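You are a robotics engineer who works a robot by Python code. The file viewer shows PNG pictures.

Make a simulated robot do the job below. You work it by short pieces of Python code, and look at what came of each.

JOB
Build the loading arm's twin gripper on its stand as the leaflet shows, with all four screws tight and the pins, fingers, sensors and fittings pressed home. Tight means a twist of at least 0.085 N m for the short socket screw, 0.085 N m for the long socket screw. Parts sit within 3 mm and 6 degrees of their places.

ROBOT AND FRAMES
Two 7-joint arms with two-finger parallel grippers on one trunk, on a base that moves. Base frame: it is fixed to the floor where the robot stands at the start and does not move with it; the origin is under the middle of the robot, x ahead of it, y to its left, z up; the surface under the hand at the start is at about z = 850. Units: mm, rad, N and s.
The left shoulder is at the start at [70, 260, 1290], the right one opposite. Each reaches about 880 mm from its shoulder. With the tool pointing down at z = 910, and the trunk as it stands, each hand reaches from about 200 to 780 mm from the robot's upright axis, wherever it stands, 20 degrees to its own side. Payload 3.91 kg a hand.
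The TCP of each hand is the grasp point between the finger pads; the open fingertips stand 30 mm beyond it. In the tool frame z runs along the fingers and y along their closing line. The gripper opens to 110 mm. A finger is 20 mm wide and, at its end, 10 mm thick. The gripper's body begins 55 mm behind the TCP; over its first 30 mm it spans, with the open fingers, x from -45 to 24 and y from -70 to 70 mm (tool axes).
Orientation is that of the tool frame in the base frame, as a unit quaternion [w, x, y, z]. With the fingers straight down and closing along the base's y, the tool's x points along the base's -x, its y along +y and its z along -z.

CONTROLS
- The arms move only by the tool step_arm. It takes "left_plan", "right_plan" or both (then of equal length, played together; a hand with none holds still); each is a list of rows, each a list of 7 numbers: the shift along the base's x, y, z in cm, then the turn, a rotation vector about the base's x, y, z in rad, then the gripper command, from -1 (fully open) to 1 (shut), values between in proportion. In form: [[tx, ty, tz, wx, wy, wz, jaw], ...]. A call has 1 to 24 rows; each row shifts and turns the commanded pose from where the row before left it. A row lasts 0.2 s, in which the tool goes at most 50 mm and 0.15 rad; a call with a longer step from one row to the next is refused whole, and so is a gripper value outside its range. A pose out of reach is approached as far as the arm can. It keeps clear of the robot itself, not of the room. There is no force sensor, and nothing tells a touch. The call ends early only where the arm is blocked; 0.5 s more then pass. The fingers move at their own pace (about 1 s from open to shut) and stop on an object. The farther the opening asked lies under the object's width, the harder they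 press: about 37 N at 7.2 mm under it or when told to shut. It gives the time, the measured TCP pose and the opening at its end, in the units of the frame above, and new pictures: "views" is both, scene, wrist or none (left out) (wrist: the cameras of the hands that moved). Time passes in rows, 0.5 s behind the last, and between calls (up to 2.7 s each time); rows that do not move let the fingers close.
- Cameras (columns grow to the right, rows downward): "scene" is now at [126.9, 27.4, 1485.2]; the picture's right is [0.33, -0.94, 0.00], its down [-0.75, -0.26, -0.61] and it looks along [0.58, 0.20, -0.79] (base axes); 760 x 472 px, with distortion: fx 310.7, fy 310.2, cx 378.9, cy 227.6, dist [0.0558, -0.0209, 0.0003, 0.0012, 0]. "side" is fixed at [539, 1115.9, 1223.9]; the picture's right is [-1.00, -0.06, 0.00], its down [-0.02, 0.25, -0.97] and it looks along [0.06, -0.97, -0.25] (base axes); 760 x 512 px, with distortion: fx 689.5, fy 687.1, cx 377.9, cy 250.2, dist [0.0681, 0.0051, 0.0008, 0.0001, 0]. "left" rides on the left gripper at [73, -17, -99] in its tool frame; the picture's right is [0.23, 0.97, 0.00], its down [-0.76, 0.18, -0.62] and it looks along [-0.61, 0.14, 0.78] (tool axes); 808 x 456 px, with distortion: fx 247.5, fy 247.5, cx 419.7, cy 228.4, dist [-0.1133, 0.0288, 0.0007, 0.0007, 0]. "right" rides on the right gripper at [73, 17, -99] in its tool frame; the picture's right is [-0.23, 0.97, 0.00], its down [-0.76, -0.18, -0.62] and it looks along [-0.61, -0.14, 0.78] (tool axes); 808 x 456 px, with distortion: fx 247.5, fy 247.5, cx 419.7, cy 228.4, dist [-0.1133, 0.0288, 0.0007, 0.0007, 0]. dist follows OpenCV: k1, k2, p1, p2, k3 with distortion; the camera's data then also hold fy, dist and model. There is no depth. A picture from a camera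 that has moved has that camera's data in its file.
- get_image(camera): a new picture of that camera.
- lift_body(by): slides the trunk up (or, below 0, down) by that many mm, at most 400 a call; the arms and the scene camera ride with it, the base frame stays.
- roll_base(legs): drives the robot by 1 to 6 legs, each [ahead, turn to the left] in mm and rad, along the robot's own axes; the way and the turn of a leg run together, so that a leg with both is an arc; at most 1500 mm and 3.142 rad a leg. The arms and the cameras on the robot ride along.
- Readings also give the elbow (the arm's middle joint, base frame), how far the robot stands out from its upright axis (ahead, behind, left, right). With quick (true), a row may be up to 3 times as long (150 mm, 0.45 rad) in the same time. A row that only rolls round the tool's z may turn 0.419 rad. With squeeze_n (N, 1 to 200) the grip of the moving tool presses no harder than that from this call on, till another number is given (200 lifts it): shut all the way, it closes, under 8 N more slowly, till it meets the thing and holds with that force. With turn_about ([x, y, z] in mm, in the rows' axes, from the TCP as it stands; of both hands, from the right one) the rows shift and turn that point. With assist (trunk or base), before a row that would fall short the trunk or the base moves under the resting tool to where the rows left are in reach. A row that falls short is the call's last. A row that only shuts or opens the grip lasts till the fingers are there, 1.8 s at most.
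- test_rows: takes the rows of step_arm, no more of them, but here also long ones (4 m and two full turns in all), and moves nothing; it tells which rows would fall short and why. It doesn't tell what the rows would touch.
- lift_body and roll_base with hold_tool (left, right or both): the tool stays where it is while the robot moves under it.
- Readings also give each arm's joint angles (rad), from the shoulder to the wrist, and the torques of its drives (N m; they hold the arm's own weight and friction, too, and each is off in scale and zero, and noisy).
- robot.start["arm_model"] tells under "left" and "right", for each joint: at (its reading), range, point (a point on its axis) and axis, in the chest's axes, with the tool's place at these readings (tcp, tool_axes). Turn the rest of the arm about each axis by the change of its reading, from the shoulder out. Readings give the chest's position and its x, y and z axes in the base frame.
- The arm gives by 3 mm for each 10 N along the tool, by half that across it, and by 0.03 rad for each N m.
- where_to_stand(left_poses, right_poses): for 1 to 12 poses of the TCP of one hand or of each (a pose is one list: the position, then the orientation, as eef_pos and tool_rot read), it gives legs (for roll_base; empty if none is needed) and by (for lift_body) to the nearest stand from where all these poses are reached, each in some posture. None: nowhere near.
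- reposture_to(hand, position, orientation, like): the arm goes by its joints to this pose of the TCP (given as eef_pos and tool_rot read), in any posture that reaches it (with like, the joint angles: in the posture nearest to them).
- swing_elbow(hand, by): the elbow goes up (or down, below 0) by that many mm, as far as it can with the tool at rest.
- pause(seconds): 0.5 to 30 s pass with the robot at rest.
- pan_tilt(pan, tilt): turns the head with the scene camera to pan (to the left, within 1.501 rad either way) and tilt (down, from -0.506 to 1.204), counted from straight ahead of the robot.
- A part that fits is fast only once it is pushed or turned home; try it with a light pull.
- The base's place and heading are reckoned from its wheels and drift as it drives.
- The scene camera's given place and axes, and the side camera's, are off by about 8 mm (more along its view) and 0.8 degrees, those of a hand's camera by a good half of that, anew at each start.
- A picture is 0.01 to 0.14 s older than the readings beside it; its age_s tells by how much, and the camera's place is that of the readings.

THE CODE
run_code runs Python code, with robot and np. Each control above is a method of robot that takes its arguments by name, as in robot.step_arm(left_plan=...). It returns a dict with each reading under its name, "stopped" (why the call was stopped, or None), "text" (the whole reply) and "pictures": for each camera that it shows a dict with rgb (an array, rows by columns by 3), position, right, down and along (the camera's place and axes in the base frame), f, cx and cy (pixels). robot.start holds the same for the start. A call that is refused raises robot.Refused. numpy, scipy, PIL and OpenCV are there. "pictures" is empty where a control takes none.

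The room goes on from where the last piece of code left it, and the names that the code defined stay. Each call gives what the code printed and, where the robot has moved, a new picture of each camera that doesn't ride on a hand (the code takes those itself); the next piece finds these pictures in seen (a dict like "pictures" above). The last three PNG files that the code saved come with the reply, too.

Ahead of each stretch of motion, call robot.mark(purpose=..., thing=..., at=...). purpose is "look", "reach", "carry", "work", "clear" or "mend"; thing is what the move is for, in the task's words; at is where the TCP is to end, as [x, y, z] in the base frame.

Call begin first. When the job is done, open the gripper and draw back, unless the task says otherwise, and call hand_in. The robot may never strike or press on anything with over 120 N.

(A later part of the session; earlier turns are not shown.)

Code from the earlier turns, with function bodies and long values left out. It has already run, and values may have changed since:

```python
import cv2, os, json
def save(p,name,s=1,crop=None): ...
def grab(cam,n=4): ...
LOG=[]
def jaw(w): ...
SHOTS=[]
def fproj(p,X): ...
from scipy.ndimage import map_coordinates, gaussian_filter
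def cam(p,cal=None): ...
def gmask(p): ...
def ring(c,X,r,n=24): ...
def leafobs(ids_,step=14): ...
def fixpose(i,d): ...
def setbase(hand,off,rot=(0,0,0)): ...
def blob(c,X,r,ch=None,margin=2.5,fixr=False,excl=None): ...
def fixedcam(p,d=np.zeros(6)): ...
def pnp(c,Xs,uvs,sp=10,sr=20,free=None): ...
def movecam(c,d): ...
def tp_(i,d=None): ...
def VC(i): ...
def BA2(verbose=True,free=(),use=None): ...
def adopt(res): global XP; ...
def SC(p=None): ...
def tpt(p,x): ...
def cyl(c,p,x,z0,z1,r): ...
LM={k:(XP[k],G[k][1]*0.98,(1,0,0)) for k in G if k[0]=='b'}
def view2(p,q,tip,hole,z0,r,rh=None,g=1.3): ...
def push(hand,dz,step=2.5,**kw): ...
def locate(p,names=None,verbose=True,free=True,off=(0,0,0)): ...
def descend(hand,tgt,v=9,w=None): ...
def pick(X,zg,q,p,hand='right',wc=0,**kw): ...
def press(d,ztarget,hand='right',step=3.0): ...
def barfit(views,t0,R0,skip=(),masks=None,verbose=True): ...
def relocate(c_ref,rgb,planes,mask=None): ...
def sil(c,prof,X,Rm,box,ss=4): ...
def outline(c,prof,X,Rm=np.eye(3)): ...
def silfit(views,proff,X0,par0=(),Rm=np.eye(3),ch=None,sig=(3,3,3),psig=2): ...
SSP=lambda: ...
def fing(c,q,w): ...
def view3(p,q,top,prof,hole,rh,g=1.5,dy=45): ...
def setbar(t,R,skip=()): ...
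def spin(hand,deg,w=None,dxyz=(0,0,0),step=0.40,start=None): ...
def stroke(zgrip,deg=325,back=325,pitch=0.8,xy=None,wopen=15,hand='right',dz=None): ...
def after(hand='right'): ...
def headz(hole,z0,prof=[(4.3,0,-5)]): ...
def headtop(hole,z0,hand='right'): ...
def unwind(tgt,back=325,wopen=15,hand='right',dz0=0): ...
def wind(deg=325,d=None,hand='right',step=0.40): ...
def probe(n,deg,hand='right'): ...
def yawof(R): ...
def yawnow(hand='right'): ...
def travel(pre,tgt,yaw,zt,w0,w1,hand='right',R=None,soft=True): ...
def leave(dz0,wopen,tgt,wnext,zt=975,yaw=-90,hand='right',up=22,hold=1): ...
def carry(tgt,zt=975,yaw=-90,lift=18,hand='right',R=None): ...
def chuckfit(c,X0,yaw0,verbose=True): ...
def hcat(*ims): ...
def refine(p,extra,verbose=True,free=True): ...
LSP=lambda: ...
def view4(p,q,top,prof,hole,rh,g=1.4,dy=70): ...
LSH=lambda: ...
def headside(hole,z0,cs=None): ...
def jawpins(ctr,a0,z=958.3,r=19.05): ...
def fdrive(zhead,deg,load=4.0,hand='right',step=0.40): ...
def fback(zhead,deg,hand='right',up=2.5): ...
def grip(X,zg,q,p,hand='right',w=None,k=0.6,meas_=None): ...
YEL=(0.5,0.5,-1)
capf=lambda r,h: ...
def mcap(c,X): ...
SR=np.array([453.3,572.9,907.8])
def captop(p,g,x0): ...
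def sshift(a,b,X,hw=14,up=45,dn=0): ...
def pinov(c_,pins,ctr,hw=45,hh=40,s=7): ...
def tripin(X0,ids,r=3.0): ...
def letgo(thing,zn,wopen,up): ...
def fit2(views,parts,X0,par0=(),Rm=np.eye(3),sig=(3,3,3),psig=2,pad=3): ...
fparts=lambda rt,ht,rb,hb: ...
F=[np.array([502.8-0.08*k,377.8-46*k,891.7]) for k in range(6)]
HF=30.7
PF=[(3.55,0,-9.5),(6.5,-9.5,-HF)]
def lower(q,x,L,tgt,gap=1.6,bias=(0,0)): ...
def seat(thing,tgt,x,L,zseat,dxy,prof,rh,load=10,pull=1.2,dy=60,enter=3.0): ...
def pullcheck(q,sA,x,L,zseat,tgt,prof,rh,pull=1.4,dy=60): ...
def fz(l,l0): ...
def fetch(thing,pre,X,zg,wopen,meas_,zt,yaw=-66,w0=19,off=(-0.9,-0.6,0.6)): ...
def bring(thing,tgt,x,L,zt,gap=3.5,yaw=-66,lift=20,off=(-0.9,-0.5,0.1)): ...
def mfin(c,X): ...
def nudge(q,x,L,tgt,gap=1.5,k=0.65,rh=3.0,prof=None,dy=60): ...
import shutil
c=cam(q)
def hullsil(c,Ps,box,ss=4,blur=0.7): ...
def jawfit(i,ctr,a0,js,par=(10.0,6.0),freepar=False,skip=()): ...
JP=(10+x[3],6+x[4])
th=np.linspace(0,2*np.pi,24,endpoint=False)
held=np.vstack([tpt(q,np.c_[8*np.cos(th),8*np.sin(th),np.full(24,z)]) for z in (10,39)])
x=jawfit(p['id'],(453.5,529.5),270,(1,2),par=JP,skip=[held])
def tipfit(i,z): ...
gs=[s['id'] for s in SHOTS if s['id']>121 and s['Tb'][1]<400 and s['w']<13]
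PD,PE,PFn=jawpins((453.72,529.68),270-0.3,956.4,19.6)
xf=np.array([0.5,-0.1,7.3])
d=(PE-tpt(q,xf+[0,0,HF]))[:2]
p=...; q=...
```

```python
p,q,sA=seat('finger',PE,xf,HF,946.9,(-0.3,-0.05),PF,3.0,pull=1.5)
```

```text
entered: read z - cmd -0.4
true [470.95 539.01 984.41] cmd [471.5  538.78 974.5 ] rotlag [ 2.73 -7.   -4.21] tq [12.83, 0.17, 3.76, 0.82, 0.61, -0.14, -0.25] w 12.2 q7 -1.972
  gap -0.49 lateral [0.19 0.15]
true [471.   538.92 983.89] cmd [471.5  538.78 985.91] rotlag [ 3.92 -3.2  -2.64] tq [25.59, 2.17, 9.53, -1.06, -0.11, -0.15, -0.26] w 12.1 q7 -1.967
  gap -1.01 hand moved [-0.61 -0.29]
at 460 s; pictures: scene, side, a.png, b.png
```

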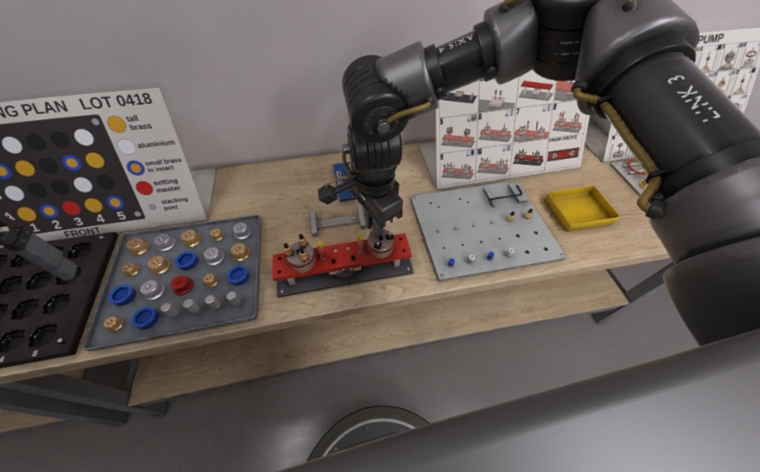

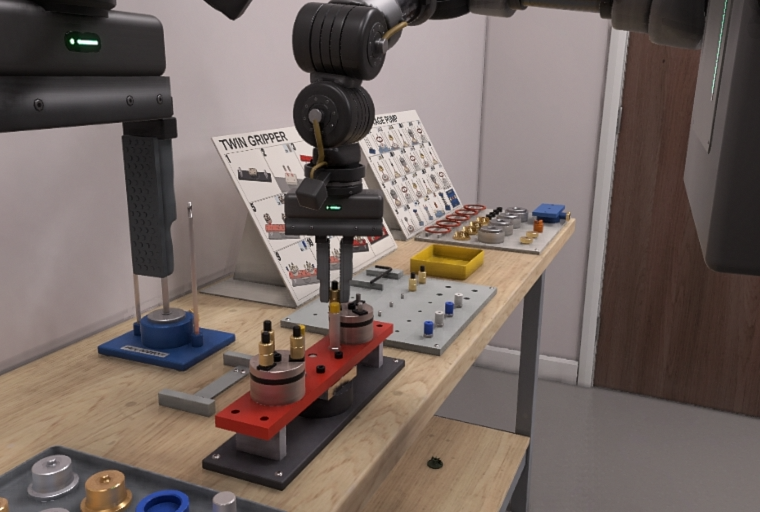

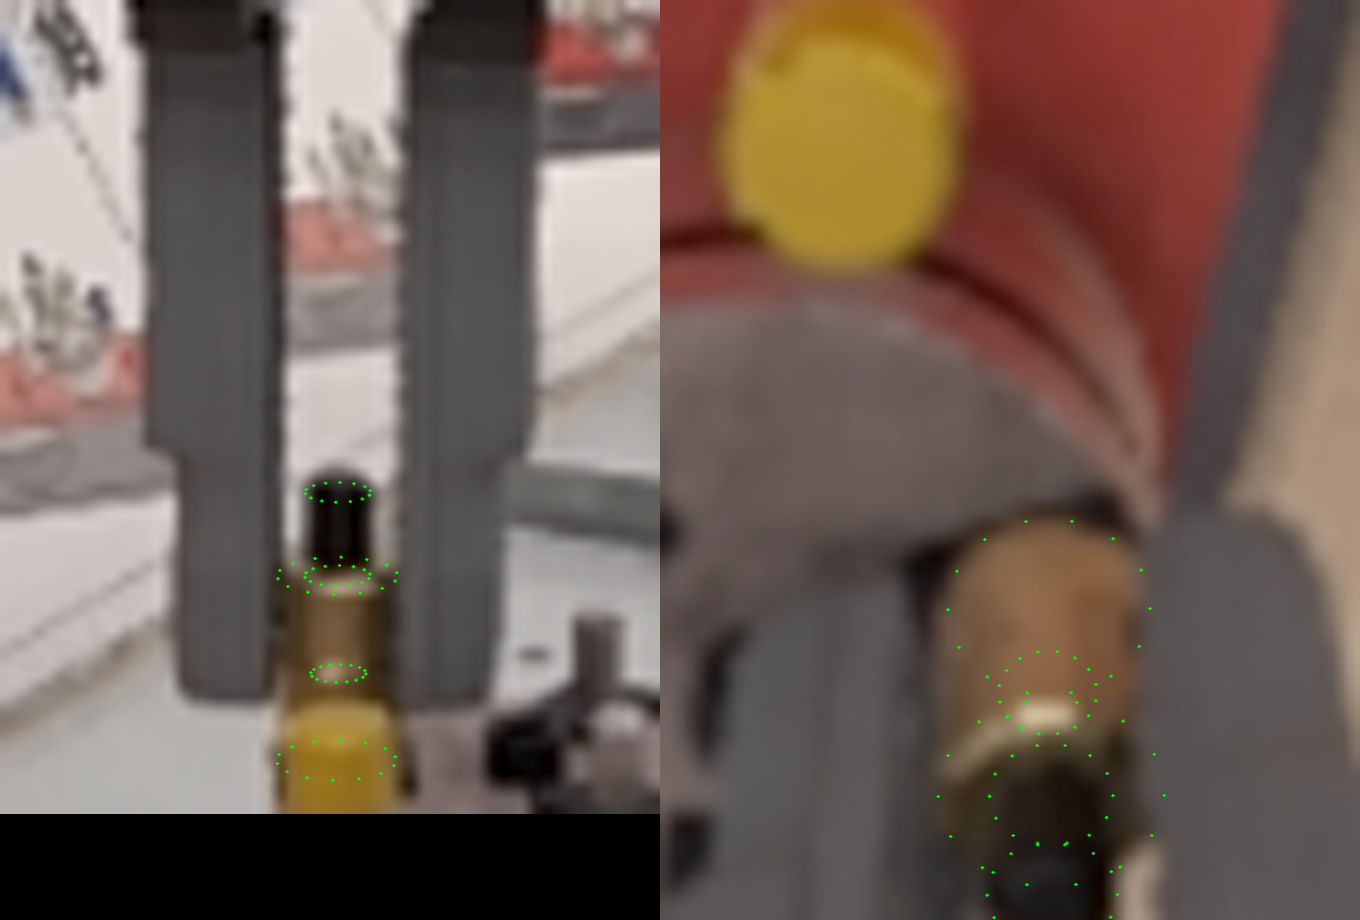

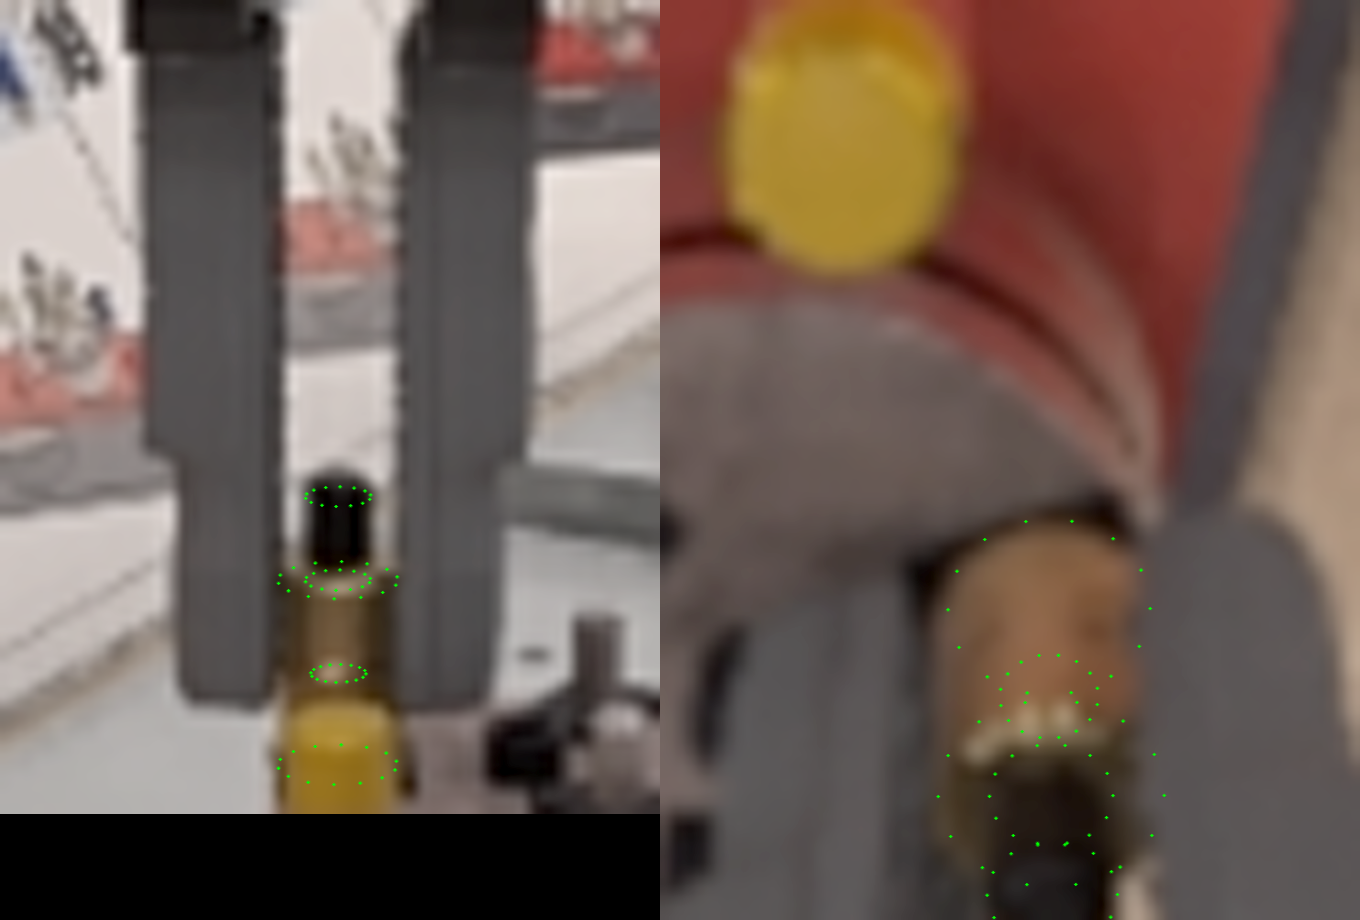

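```python
pre=letgo('finger',984.0,19,31)
p,g,xf=fetch('finger',pre,F[4],899.0,22,mfin,1016,off=(-1.3,-0.8,0.1))
assert 11.7<p['w']<13.3
t_=tipfit(p['id'],xf[2]); print('tip',t_); xf=np.array([0.7*(t_[0]-0.35)+0.3*xf[0],-0.1,xf[2]]); print(xf)
p,q=bring('finger',PD,xf,HF,1022,off=(-0.5,-0.1,0.4))
save(view4(p,q,xf,PF,PD,3.0,dy=60),'a.png')
```

```text
right B=[501.96 193.21 900.1 ] err=[-1.82 -1.39  1.2 ] rot=[ 2.91 -3.4  -1.28] w=22.3 q=[ 1.68  0.86 -2.27  1.56 -0.95  0.08 -2.81]
  finger [502.65 193.98 891.7 ] rms 5.5
  before shutting, off by [-0.95  0.58  0.73]
  true [503.07 194.45 899.53] true-cmd [-1.47  0.32  0.99] corr [-0.43 -0.48 -0.21  0.51  0.85  2.06] n 7  rms 0.10
  part in tool [-0.28 -0.6   7.83] w 11.9
tip [0.26 0.14 7.83]
[-0.15 -0.1   7.83]
right B=[453.71 510.57 998.2 ] err=[-0.44  0.21  0.17] rot=[ 1.06 -2.62 -2.65] w=11.9 q=[ 1.78  0.29 -2.02  1.89 -1.14  0.07 -1.93]
  true [453.43 509.45 998.06] true-cmd [-0.72 -0.91  0.04] corr [ 0.19  0.59 -0.17 -0.11  0.12  0.11] n 1 ['m_pr'] rms 0.01
  offset [-0.17 -0.66  3.14]
at 469 s; pictures: scene, side, a.png
```

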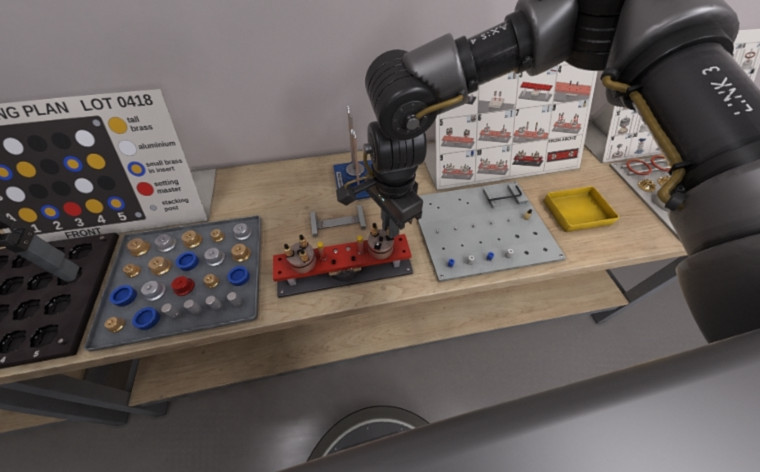

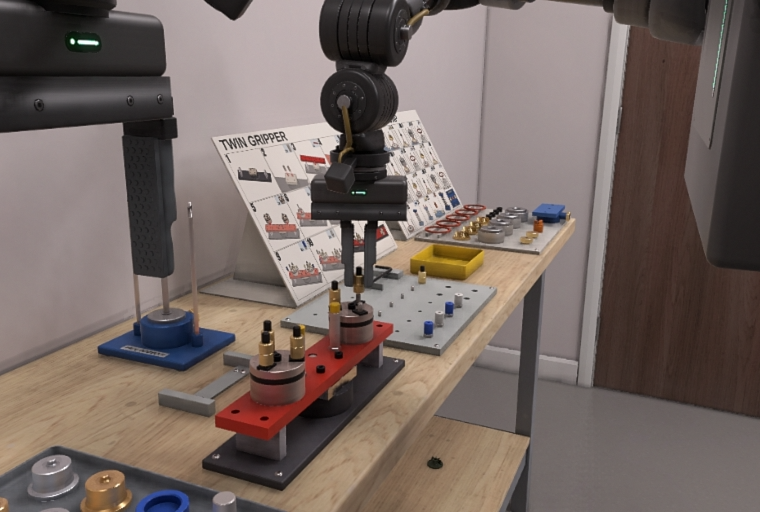

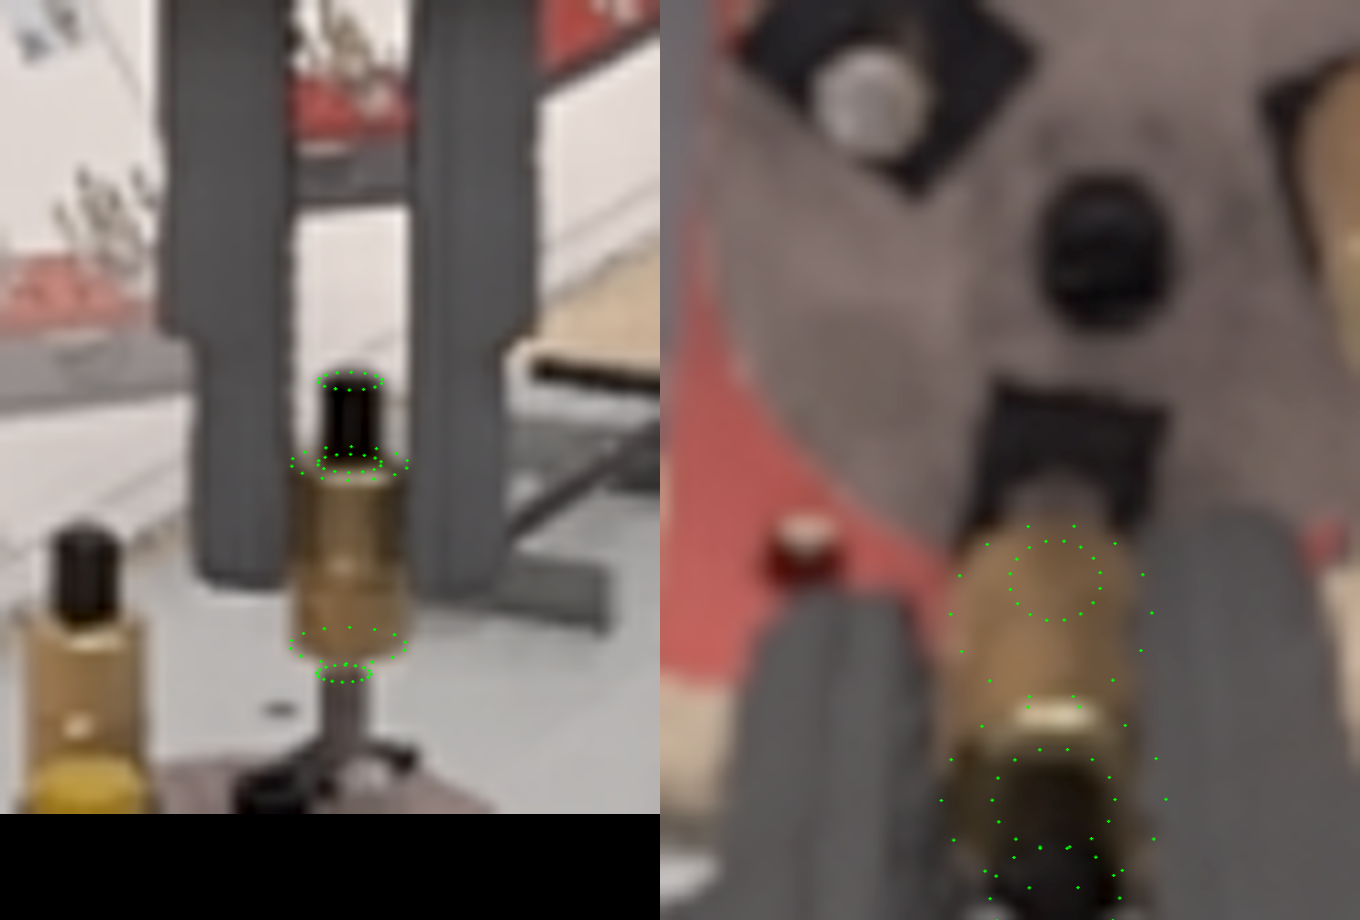

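```python
def jawoff(p,q,js,on=()):
    held=np.vstack([tpt(q,np.c_[8*np.cos(th),8*np.sin(th),np.full(24,z)]) for z in (10,39)])
    sk=[held]+[np.vstack([np.c_[X[0]+7.3*np.cos(th),X[1]+7.3*np.sin(th),np.full(24,z)] for z in (946.9,978)]) for X in on]
    x=jawfit(p['id'],(453.77,529.67),270-0.3,js,par=JP,skip=sk); return x[:2]
e=jawoff(p,q,(0,2),on=[PE]); print(e, blob(cam(q),PFn,3.0,margin=1.8))
print('offset',(tpt(q,xf+[0,0,HF])-PD)[:2]-e)
```

```text
151 centre [453.82 529.39] turn 0.3 par [11.33  6.08] rms 6.0 [256, 430]
[ 0.05 -0.28] (array([436.88, 539.54, 956.4 ]), np.float64(3.0087769165751226), np.float64(0.15204830297508734))
offset [-0.21 -0.38]
at 469 s; pictures: none, as the robot has not moved
```

```python
p,q,sA=seat('finger',PD,xf,HF,946.9,(0.28,0.4),PF,3.0,pull=1.5)
```

```text
entered: read z - cmd 1.6
true [453.23 510.35 983.97] cmd [454.43 510.76 975.03] rotlag [ 2.86 -8.64 -5.11] tq [12.3, -0.84, 4.41, 0.55, 0.86, 0.16, -0.18] w 12.6 q7 -1.941
  gap -1.46 lateral [-0.06  0.2 ]
true [453.44 510.44 984.19] cmd [454.43 510.76 985.47] rotlag [ 3.09 -4.07 -2.92] tq [23.51, 1.35, 9.02, -0.44, 0.05, -0.15, -0.13] w 11.9 q7 -1.941
  gap -1.23 hand moved [-0.48  0.03]
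at 473 s; pictures: scene, side, a.png, b.png
```

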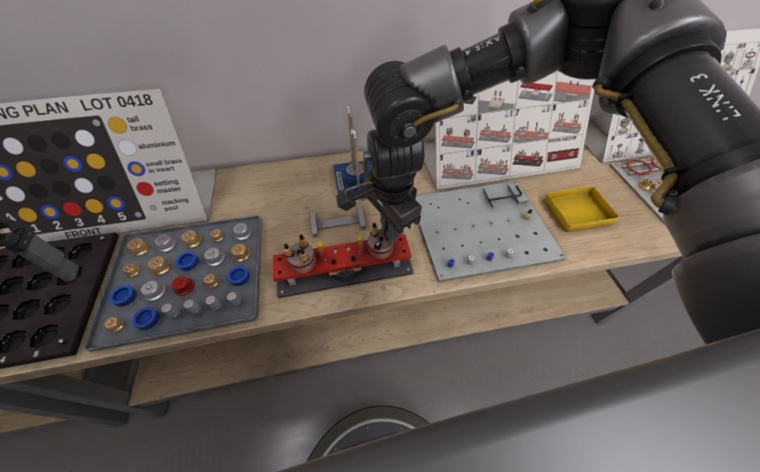

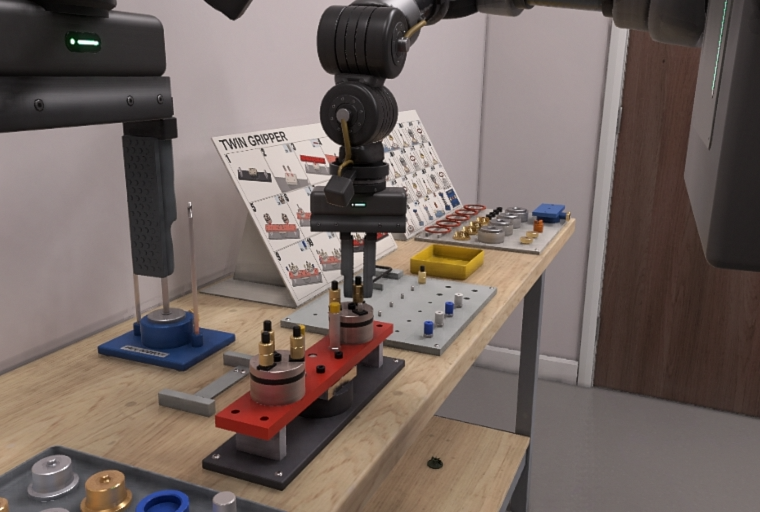

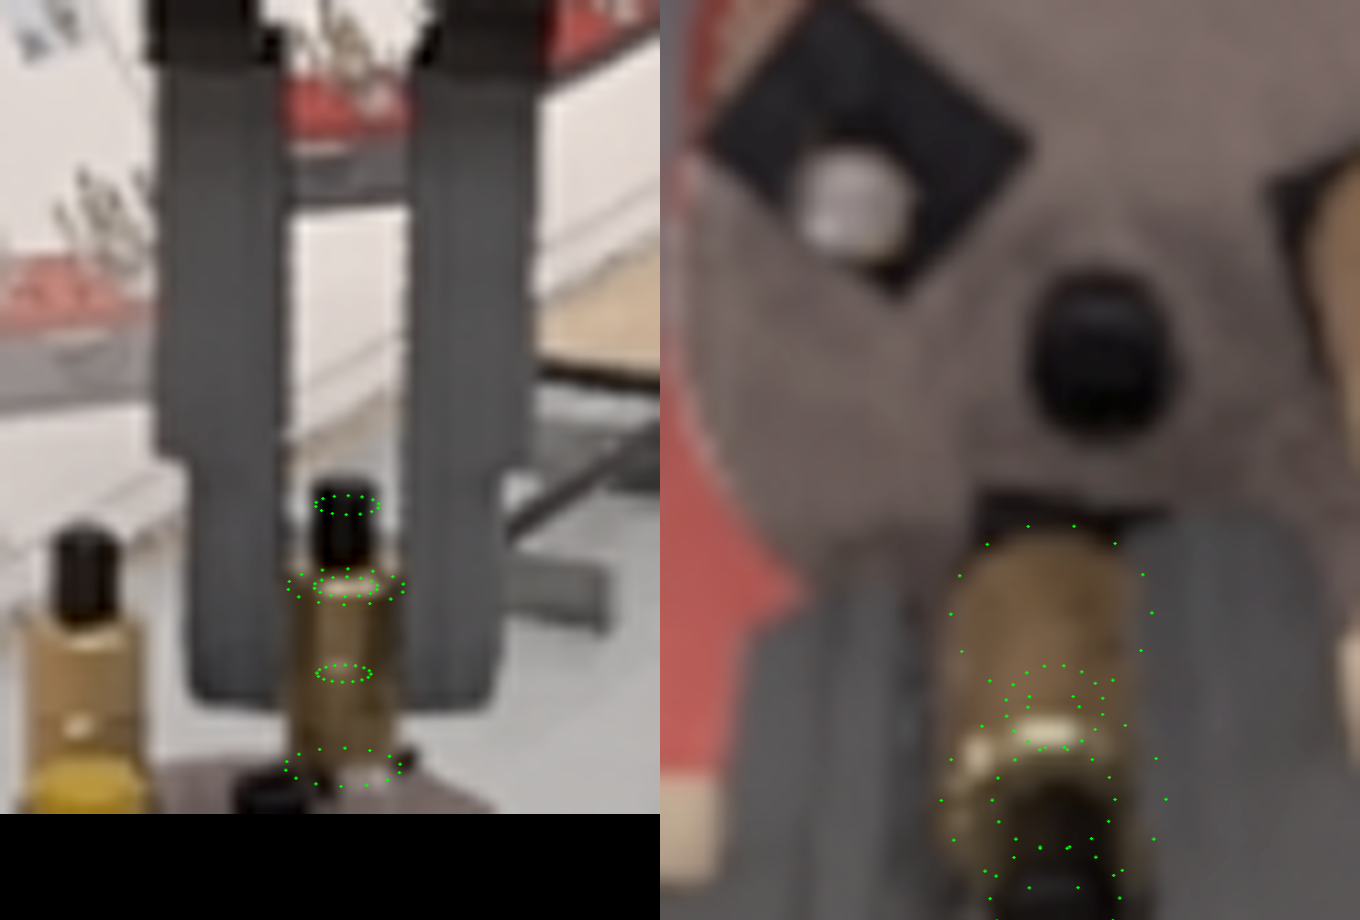

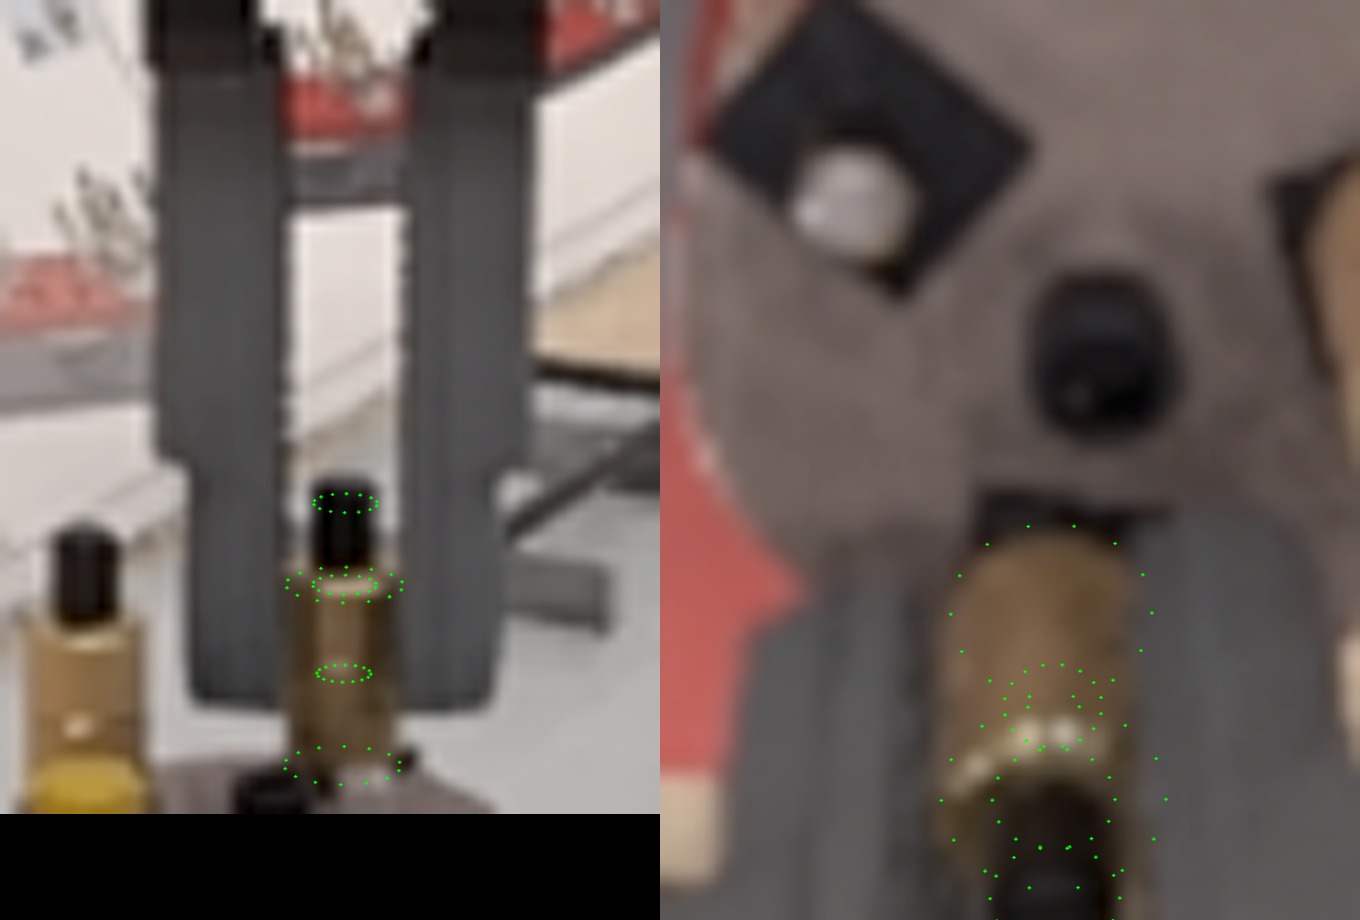

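```python
for l in LOG[-4:]: print(l['right_joint torques'])
pre=letgo('finger',983.9,19,31)
p,g,xf=fetch('finger',pre,F[5],899.0,22,mfin,1016,yaw=-76,off=(-1.6,-0.3,0.6))
assert 11.7<p['w']<13.3
t_=tipfit(p['id'],xf[2]); print('tip',t_); xf=np.array([0.7*(t_[0]-0.35)+0.3*xf[0],-0.1,xf[2]]); print(xf)
LM.pop('pF')
p,q=bring('finger',PFn,xf,HF,1026,off=(-0.6,-0.3,0.3))
e=jawoff(p,q,(2,),on=[PE,PD]); print(e)
save(view4(p,q,xf,PF,PFn,3.0,dy=60),'a.png')
```

```text
[22.21, 1.69, 8.94, 0.0, -0.02, -0.17, -0.26]
[22.17, 0.6, 9.08, -0.45, 0.31, -0.14, -0.22]
[12.3, -0.84, 4.41, 0.55, 0.86, 0.16, -0.18]
[23.51, 1.35, 9.02, -0.44, 0.05, -0.15, -0.13]
right B=[502.41 146.81 898.3 ] err=[-1.59 -1.29 -0.1 ] rot=[3.64 2.6  0.67] w=22.4 q=[ 1.67  0.92 -2.29  1.46 -0.94  0.13 -2.77]
  finger [502.69 148.02 891.7 ] rms 6.0
  before shutting, off by [-0.9  -0.41 -0.44]
  true [503.19 148.64 899.67] true-cmd [-1.52  0.2   1.05] corr [-0.96  0.63 -0.3   0.06  0.24 -0.67] n 4 ['t_pin1', 't_pin2', 't_s1', 't_s2'] rms 0.07
  part in tool [-0.51 -0.62  7.97] w 12.2
tip [-0.43 -0.1   7.97]
[-0.7  -0.1   7.97]
right B=[436.44 539.27 998.6 ] err=[-0.77 -1.28  0.33] rot=[ 6.31 -0.49 -2.65] w=12.2 q=[ 1.78  0.22 -1.99  1.91 -1.15  0.07 -1.84]
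  true [437.11 539.85 997.97] true-cmd [-0.1  -0.69 -0.31] corr [ 0.4   0.68  0.45 -0.05 -0.06  0.1 ] n 2 ['m_pl', 'm_pr'] rms 0.04
  offset [ 0.41 -0.16  2.89]
156 centre [453.75 529.32] turn 0.4 par [11.33  6.08] rms 2.0 [36]
[-0.02 -0.35]
at 483 s; pictures: scene, side, a.png
```

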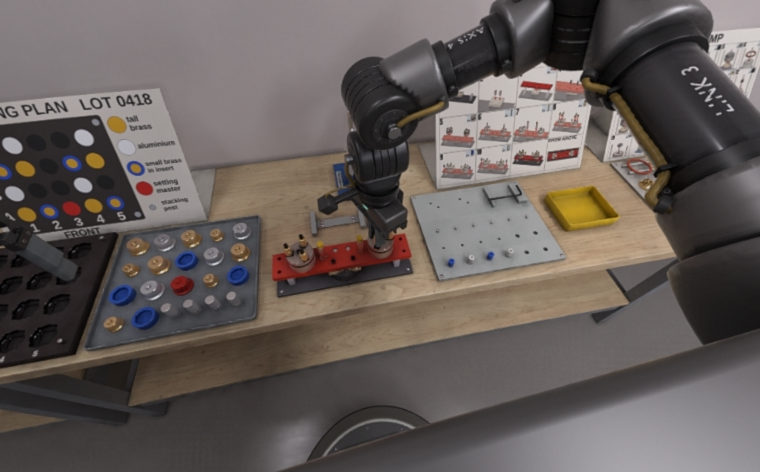

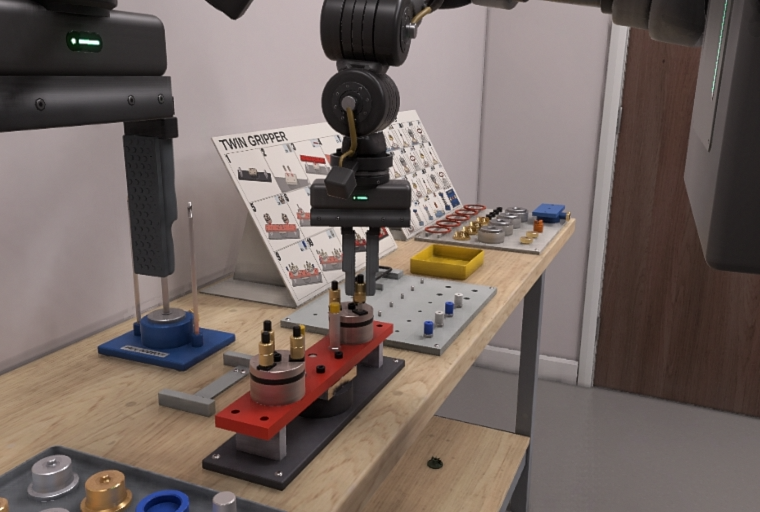

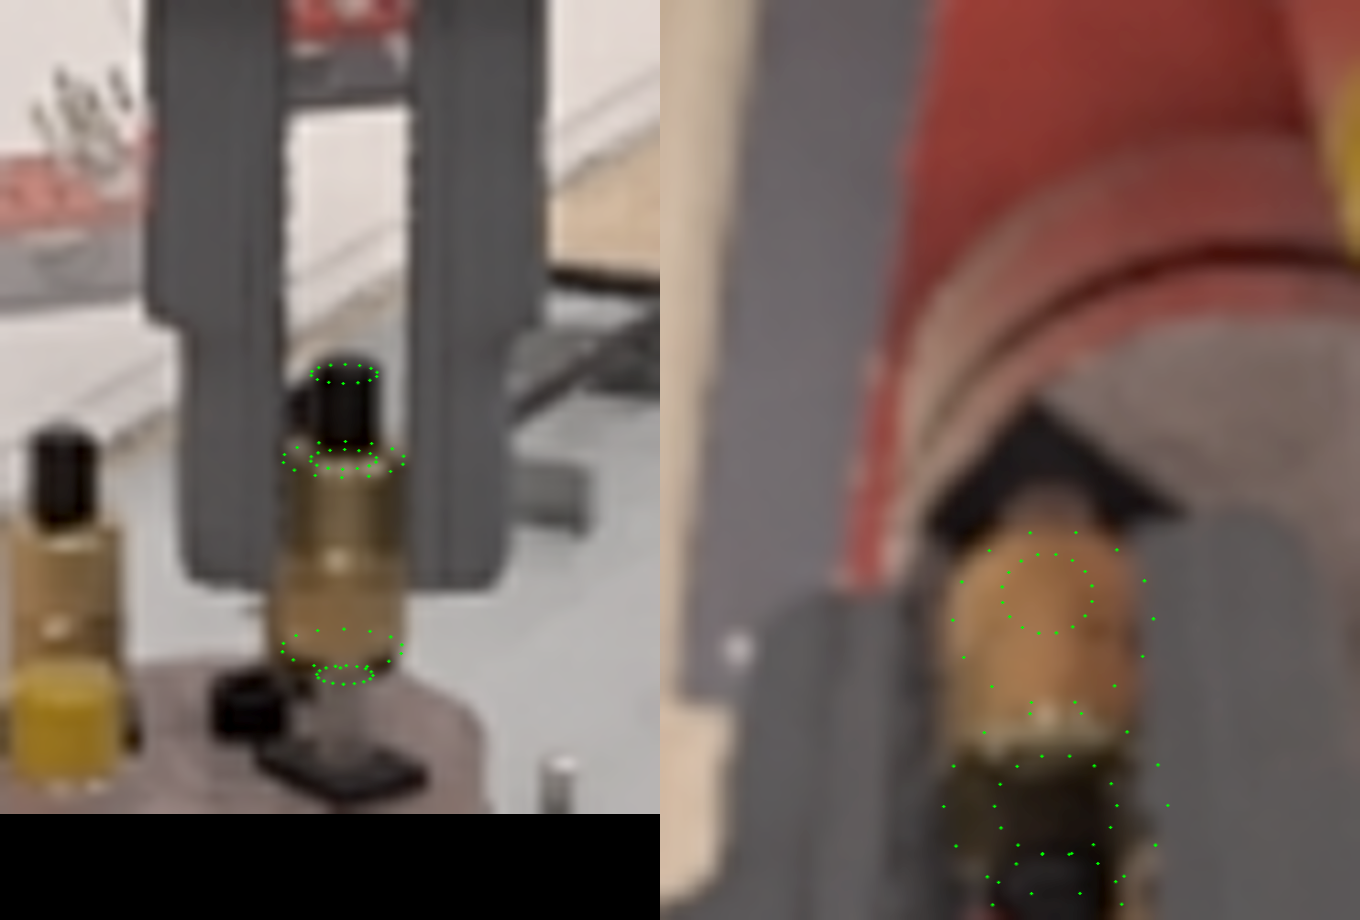

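```python
xf=np.array([-0.45,-0.1,7.6])
p,q,sA=seat('finger',PFn,xf,HF,946.9,(-0.12,-0.05),PF,3.0,pull=1.8)
```

```text
entered: read z - cmd -0.1
true [436.95 539.77 983.18] cmd [437.09 540.5  974.8 ] rotlag [ 5.42 -5.27 -3.31] tq [11.71, -0.15, 3.52, 0.64, 0.36, 0.34, -0.2] w 12.2 q7 -1.855
  gap -2.02 lateral [ 0.44 -0.05]
true [436.81 539.58 983.13] cmd [437.09 540.5  984.98] rotlag [ 7.35 -3.5  -3.04] tq [22.98, 2.99, 8.83, 1.05, -0.47, 0.62, -0.19] w 12.3 q7 -1.848
  gap -2.08 hand moved [-0.54 -0.01]
at 487 s; pictures: scene, side, a.png, b.png
```

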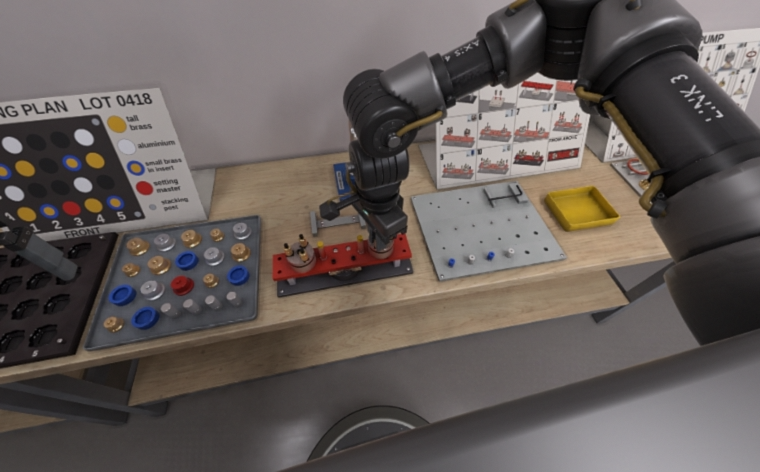

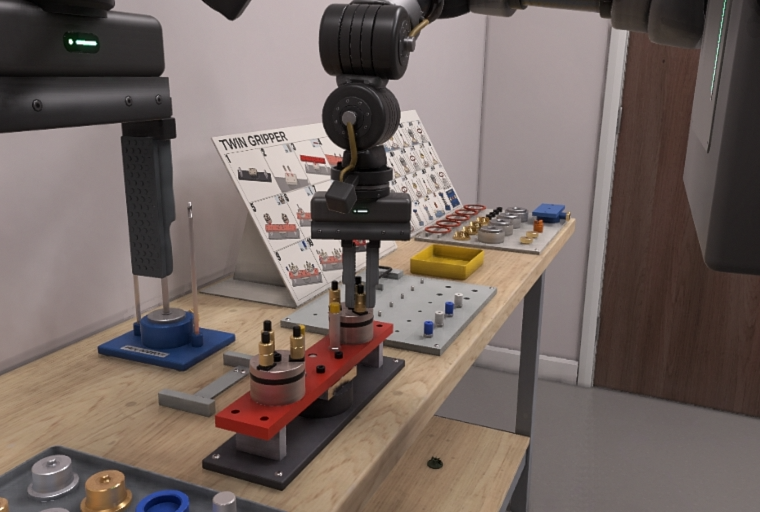

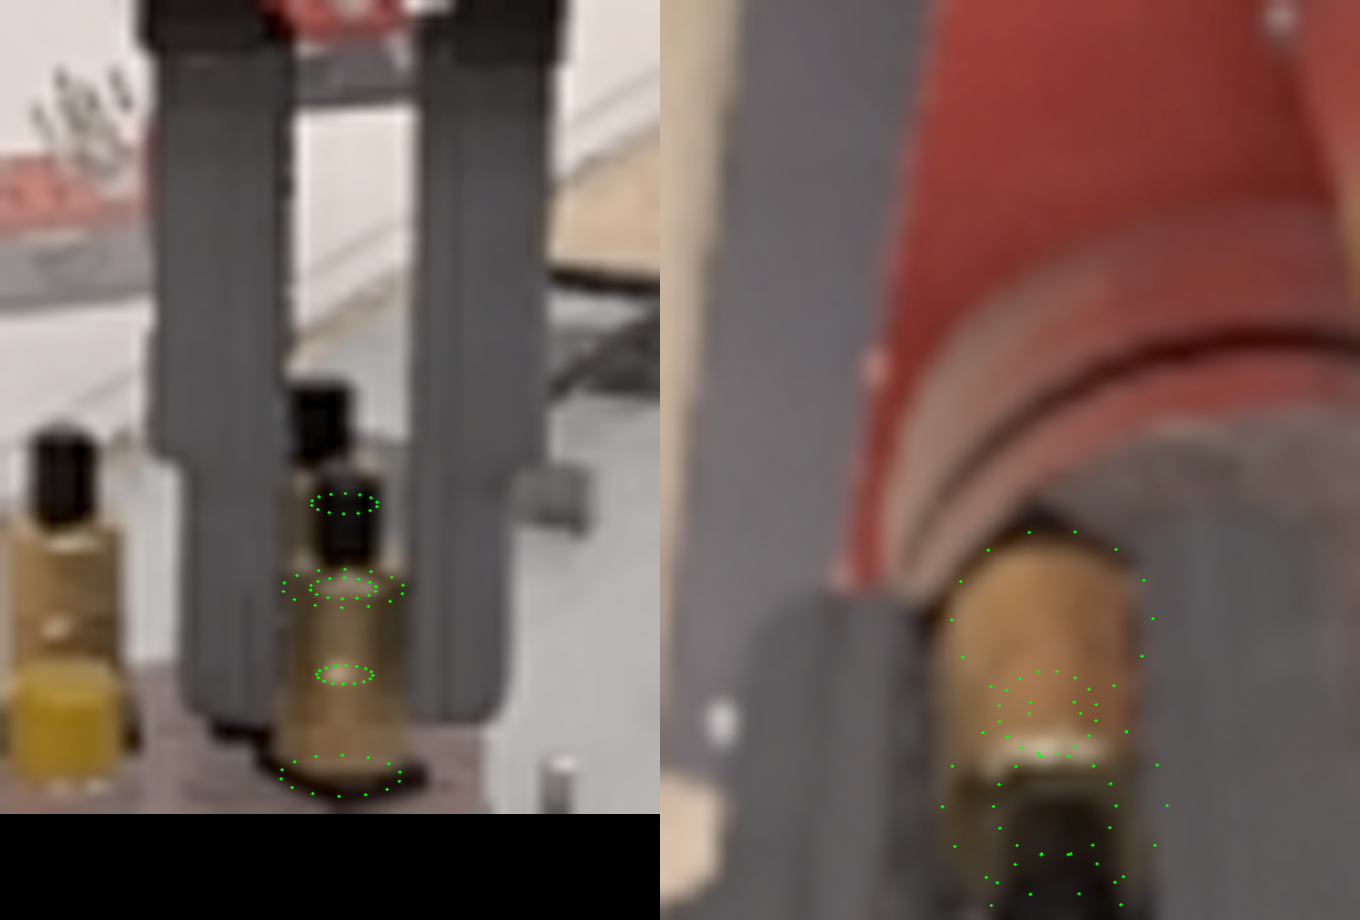

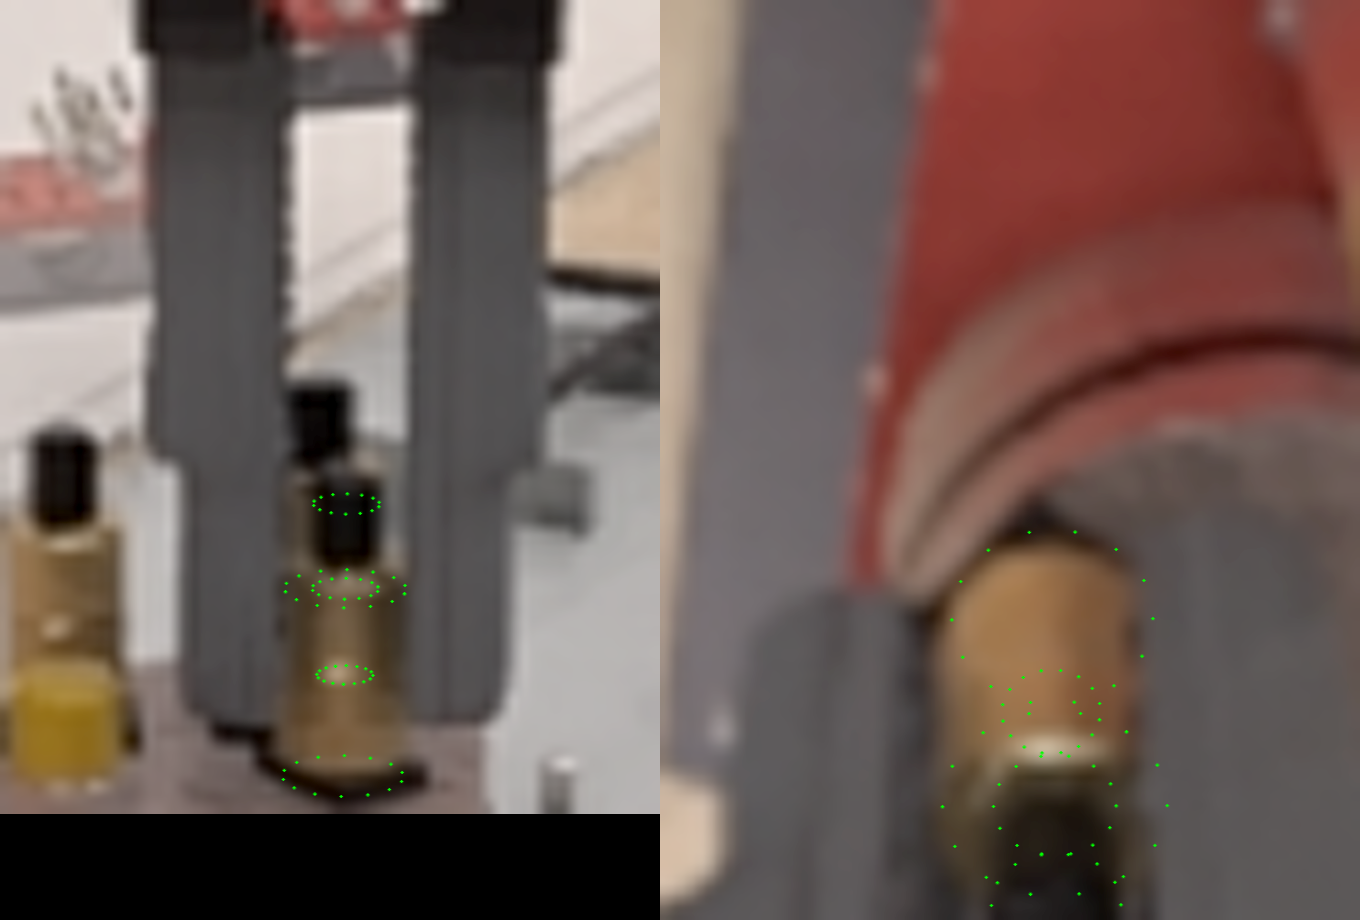

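```python
save(SHOTS[1],'a.png',2)
sc=grab('scene',6); save(sc,'b.png',6,(430,40,610,195))
cs=SC(); save(cs,'c.png',6,(205,115,405,310))
```

```text
at 487 s; pictures: a.png, b.png, c.png
```

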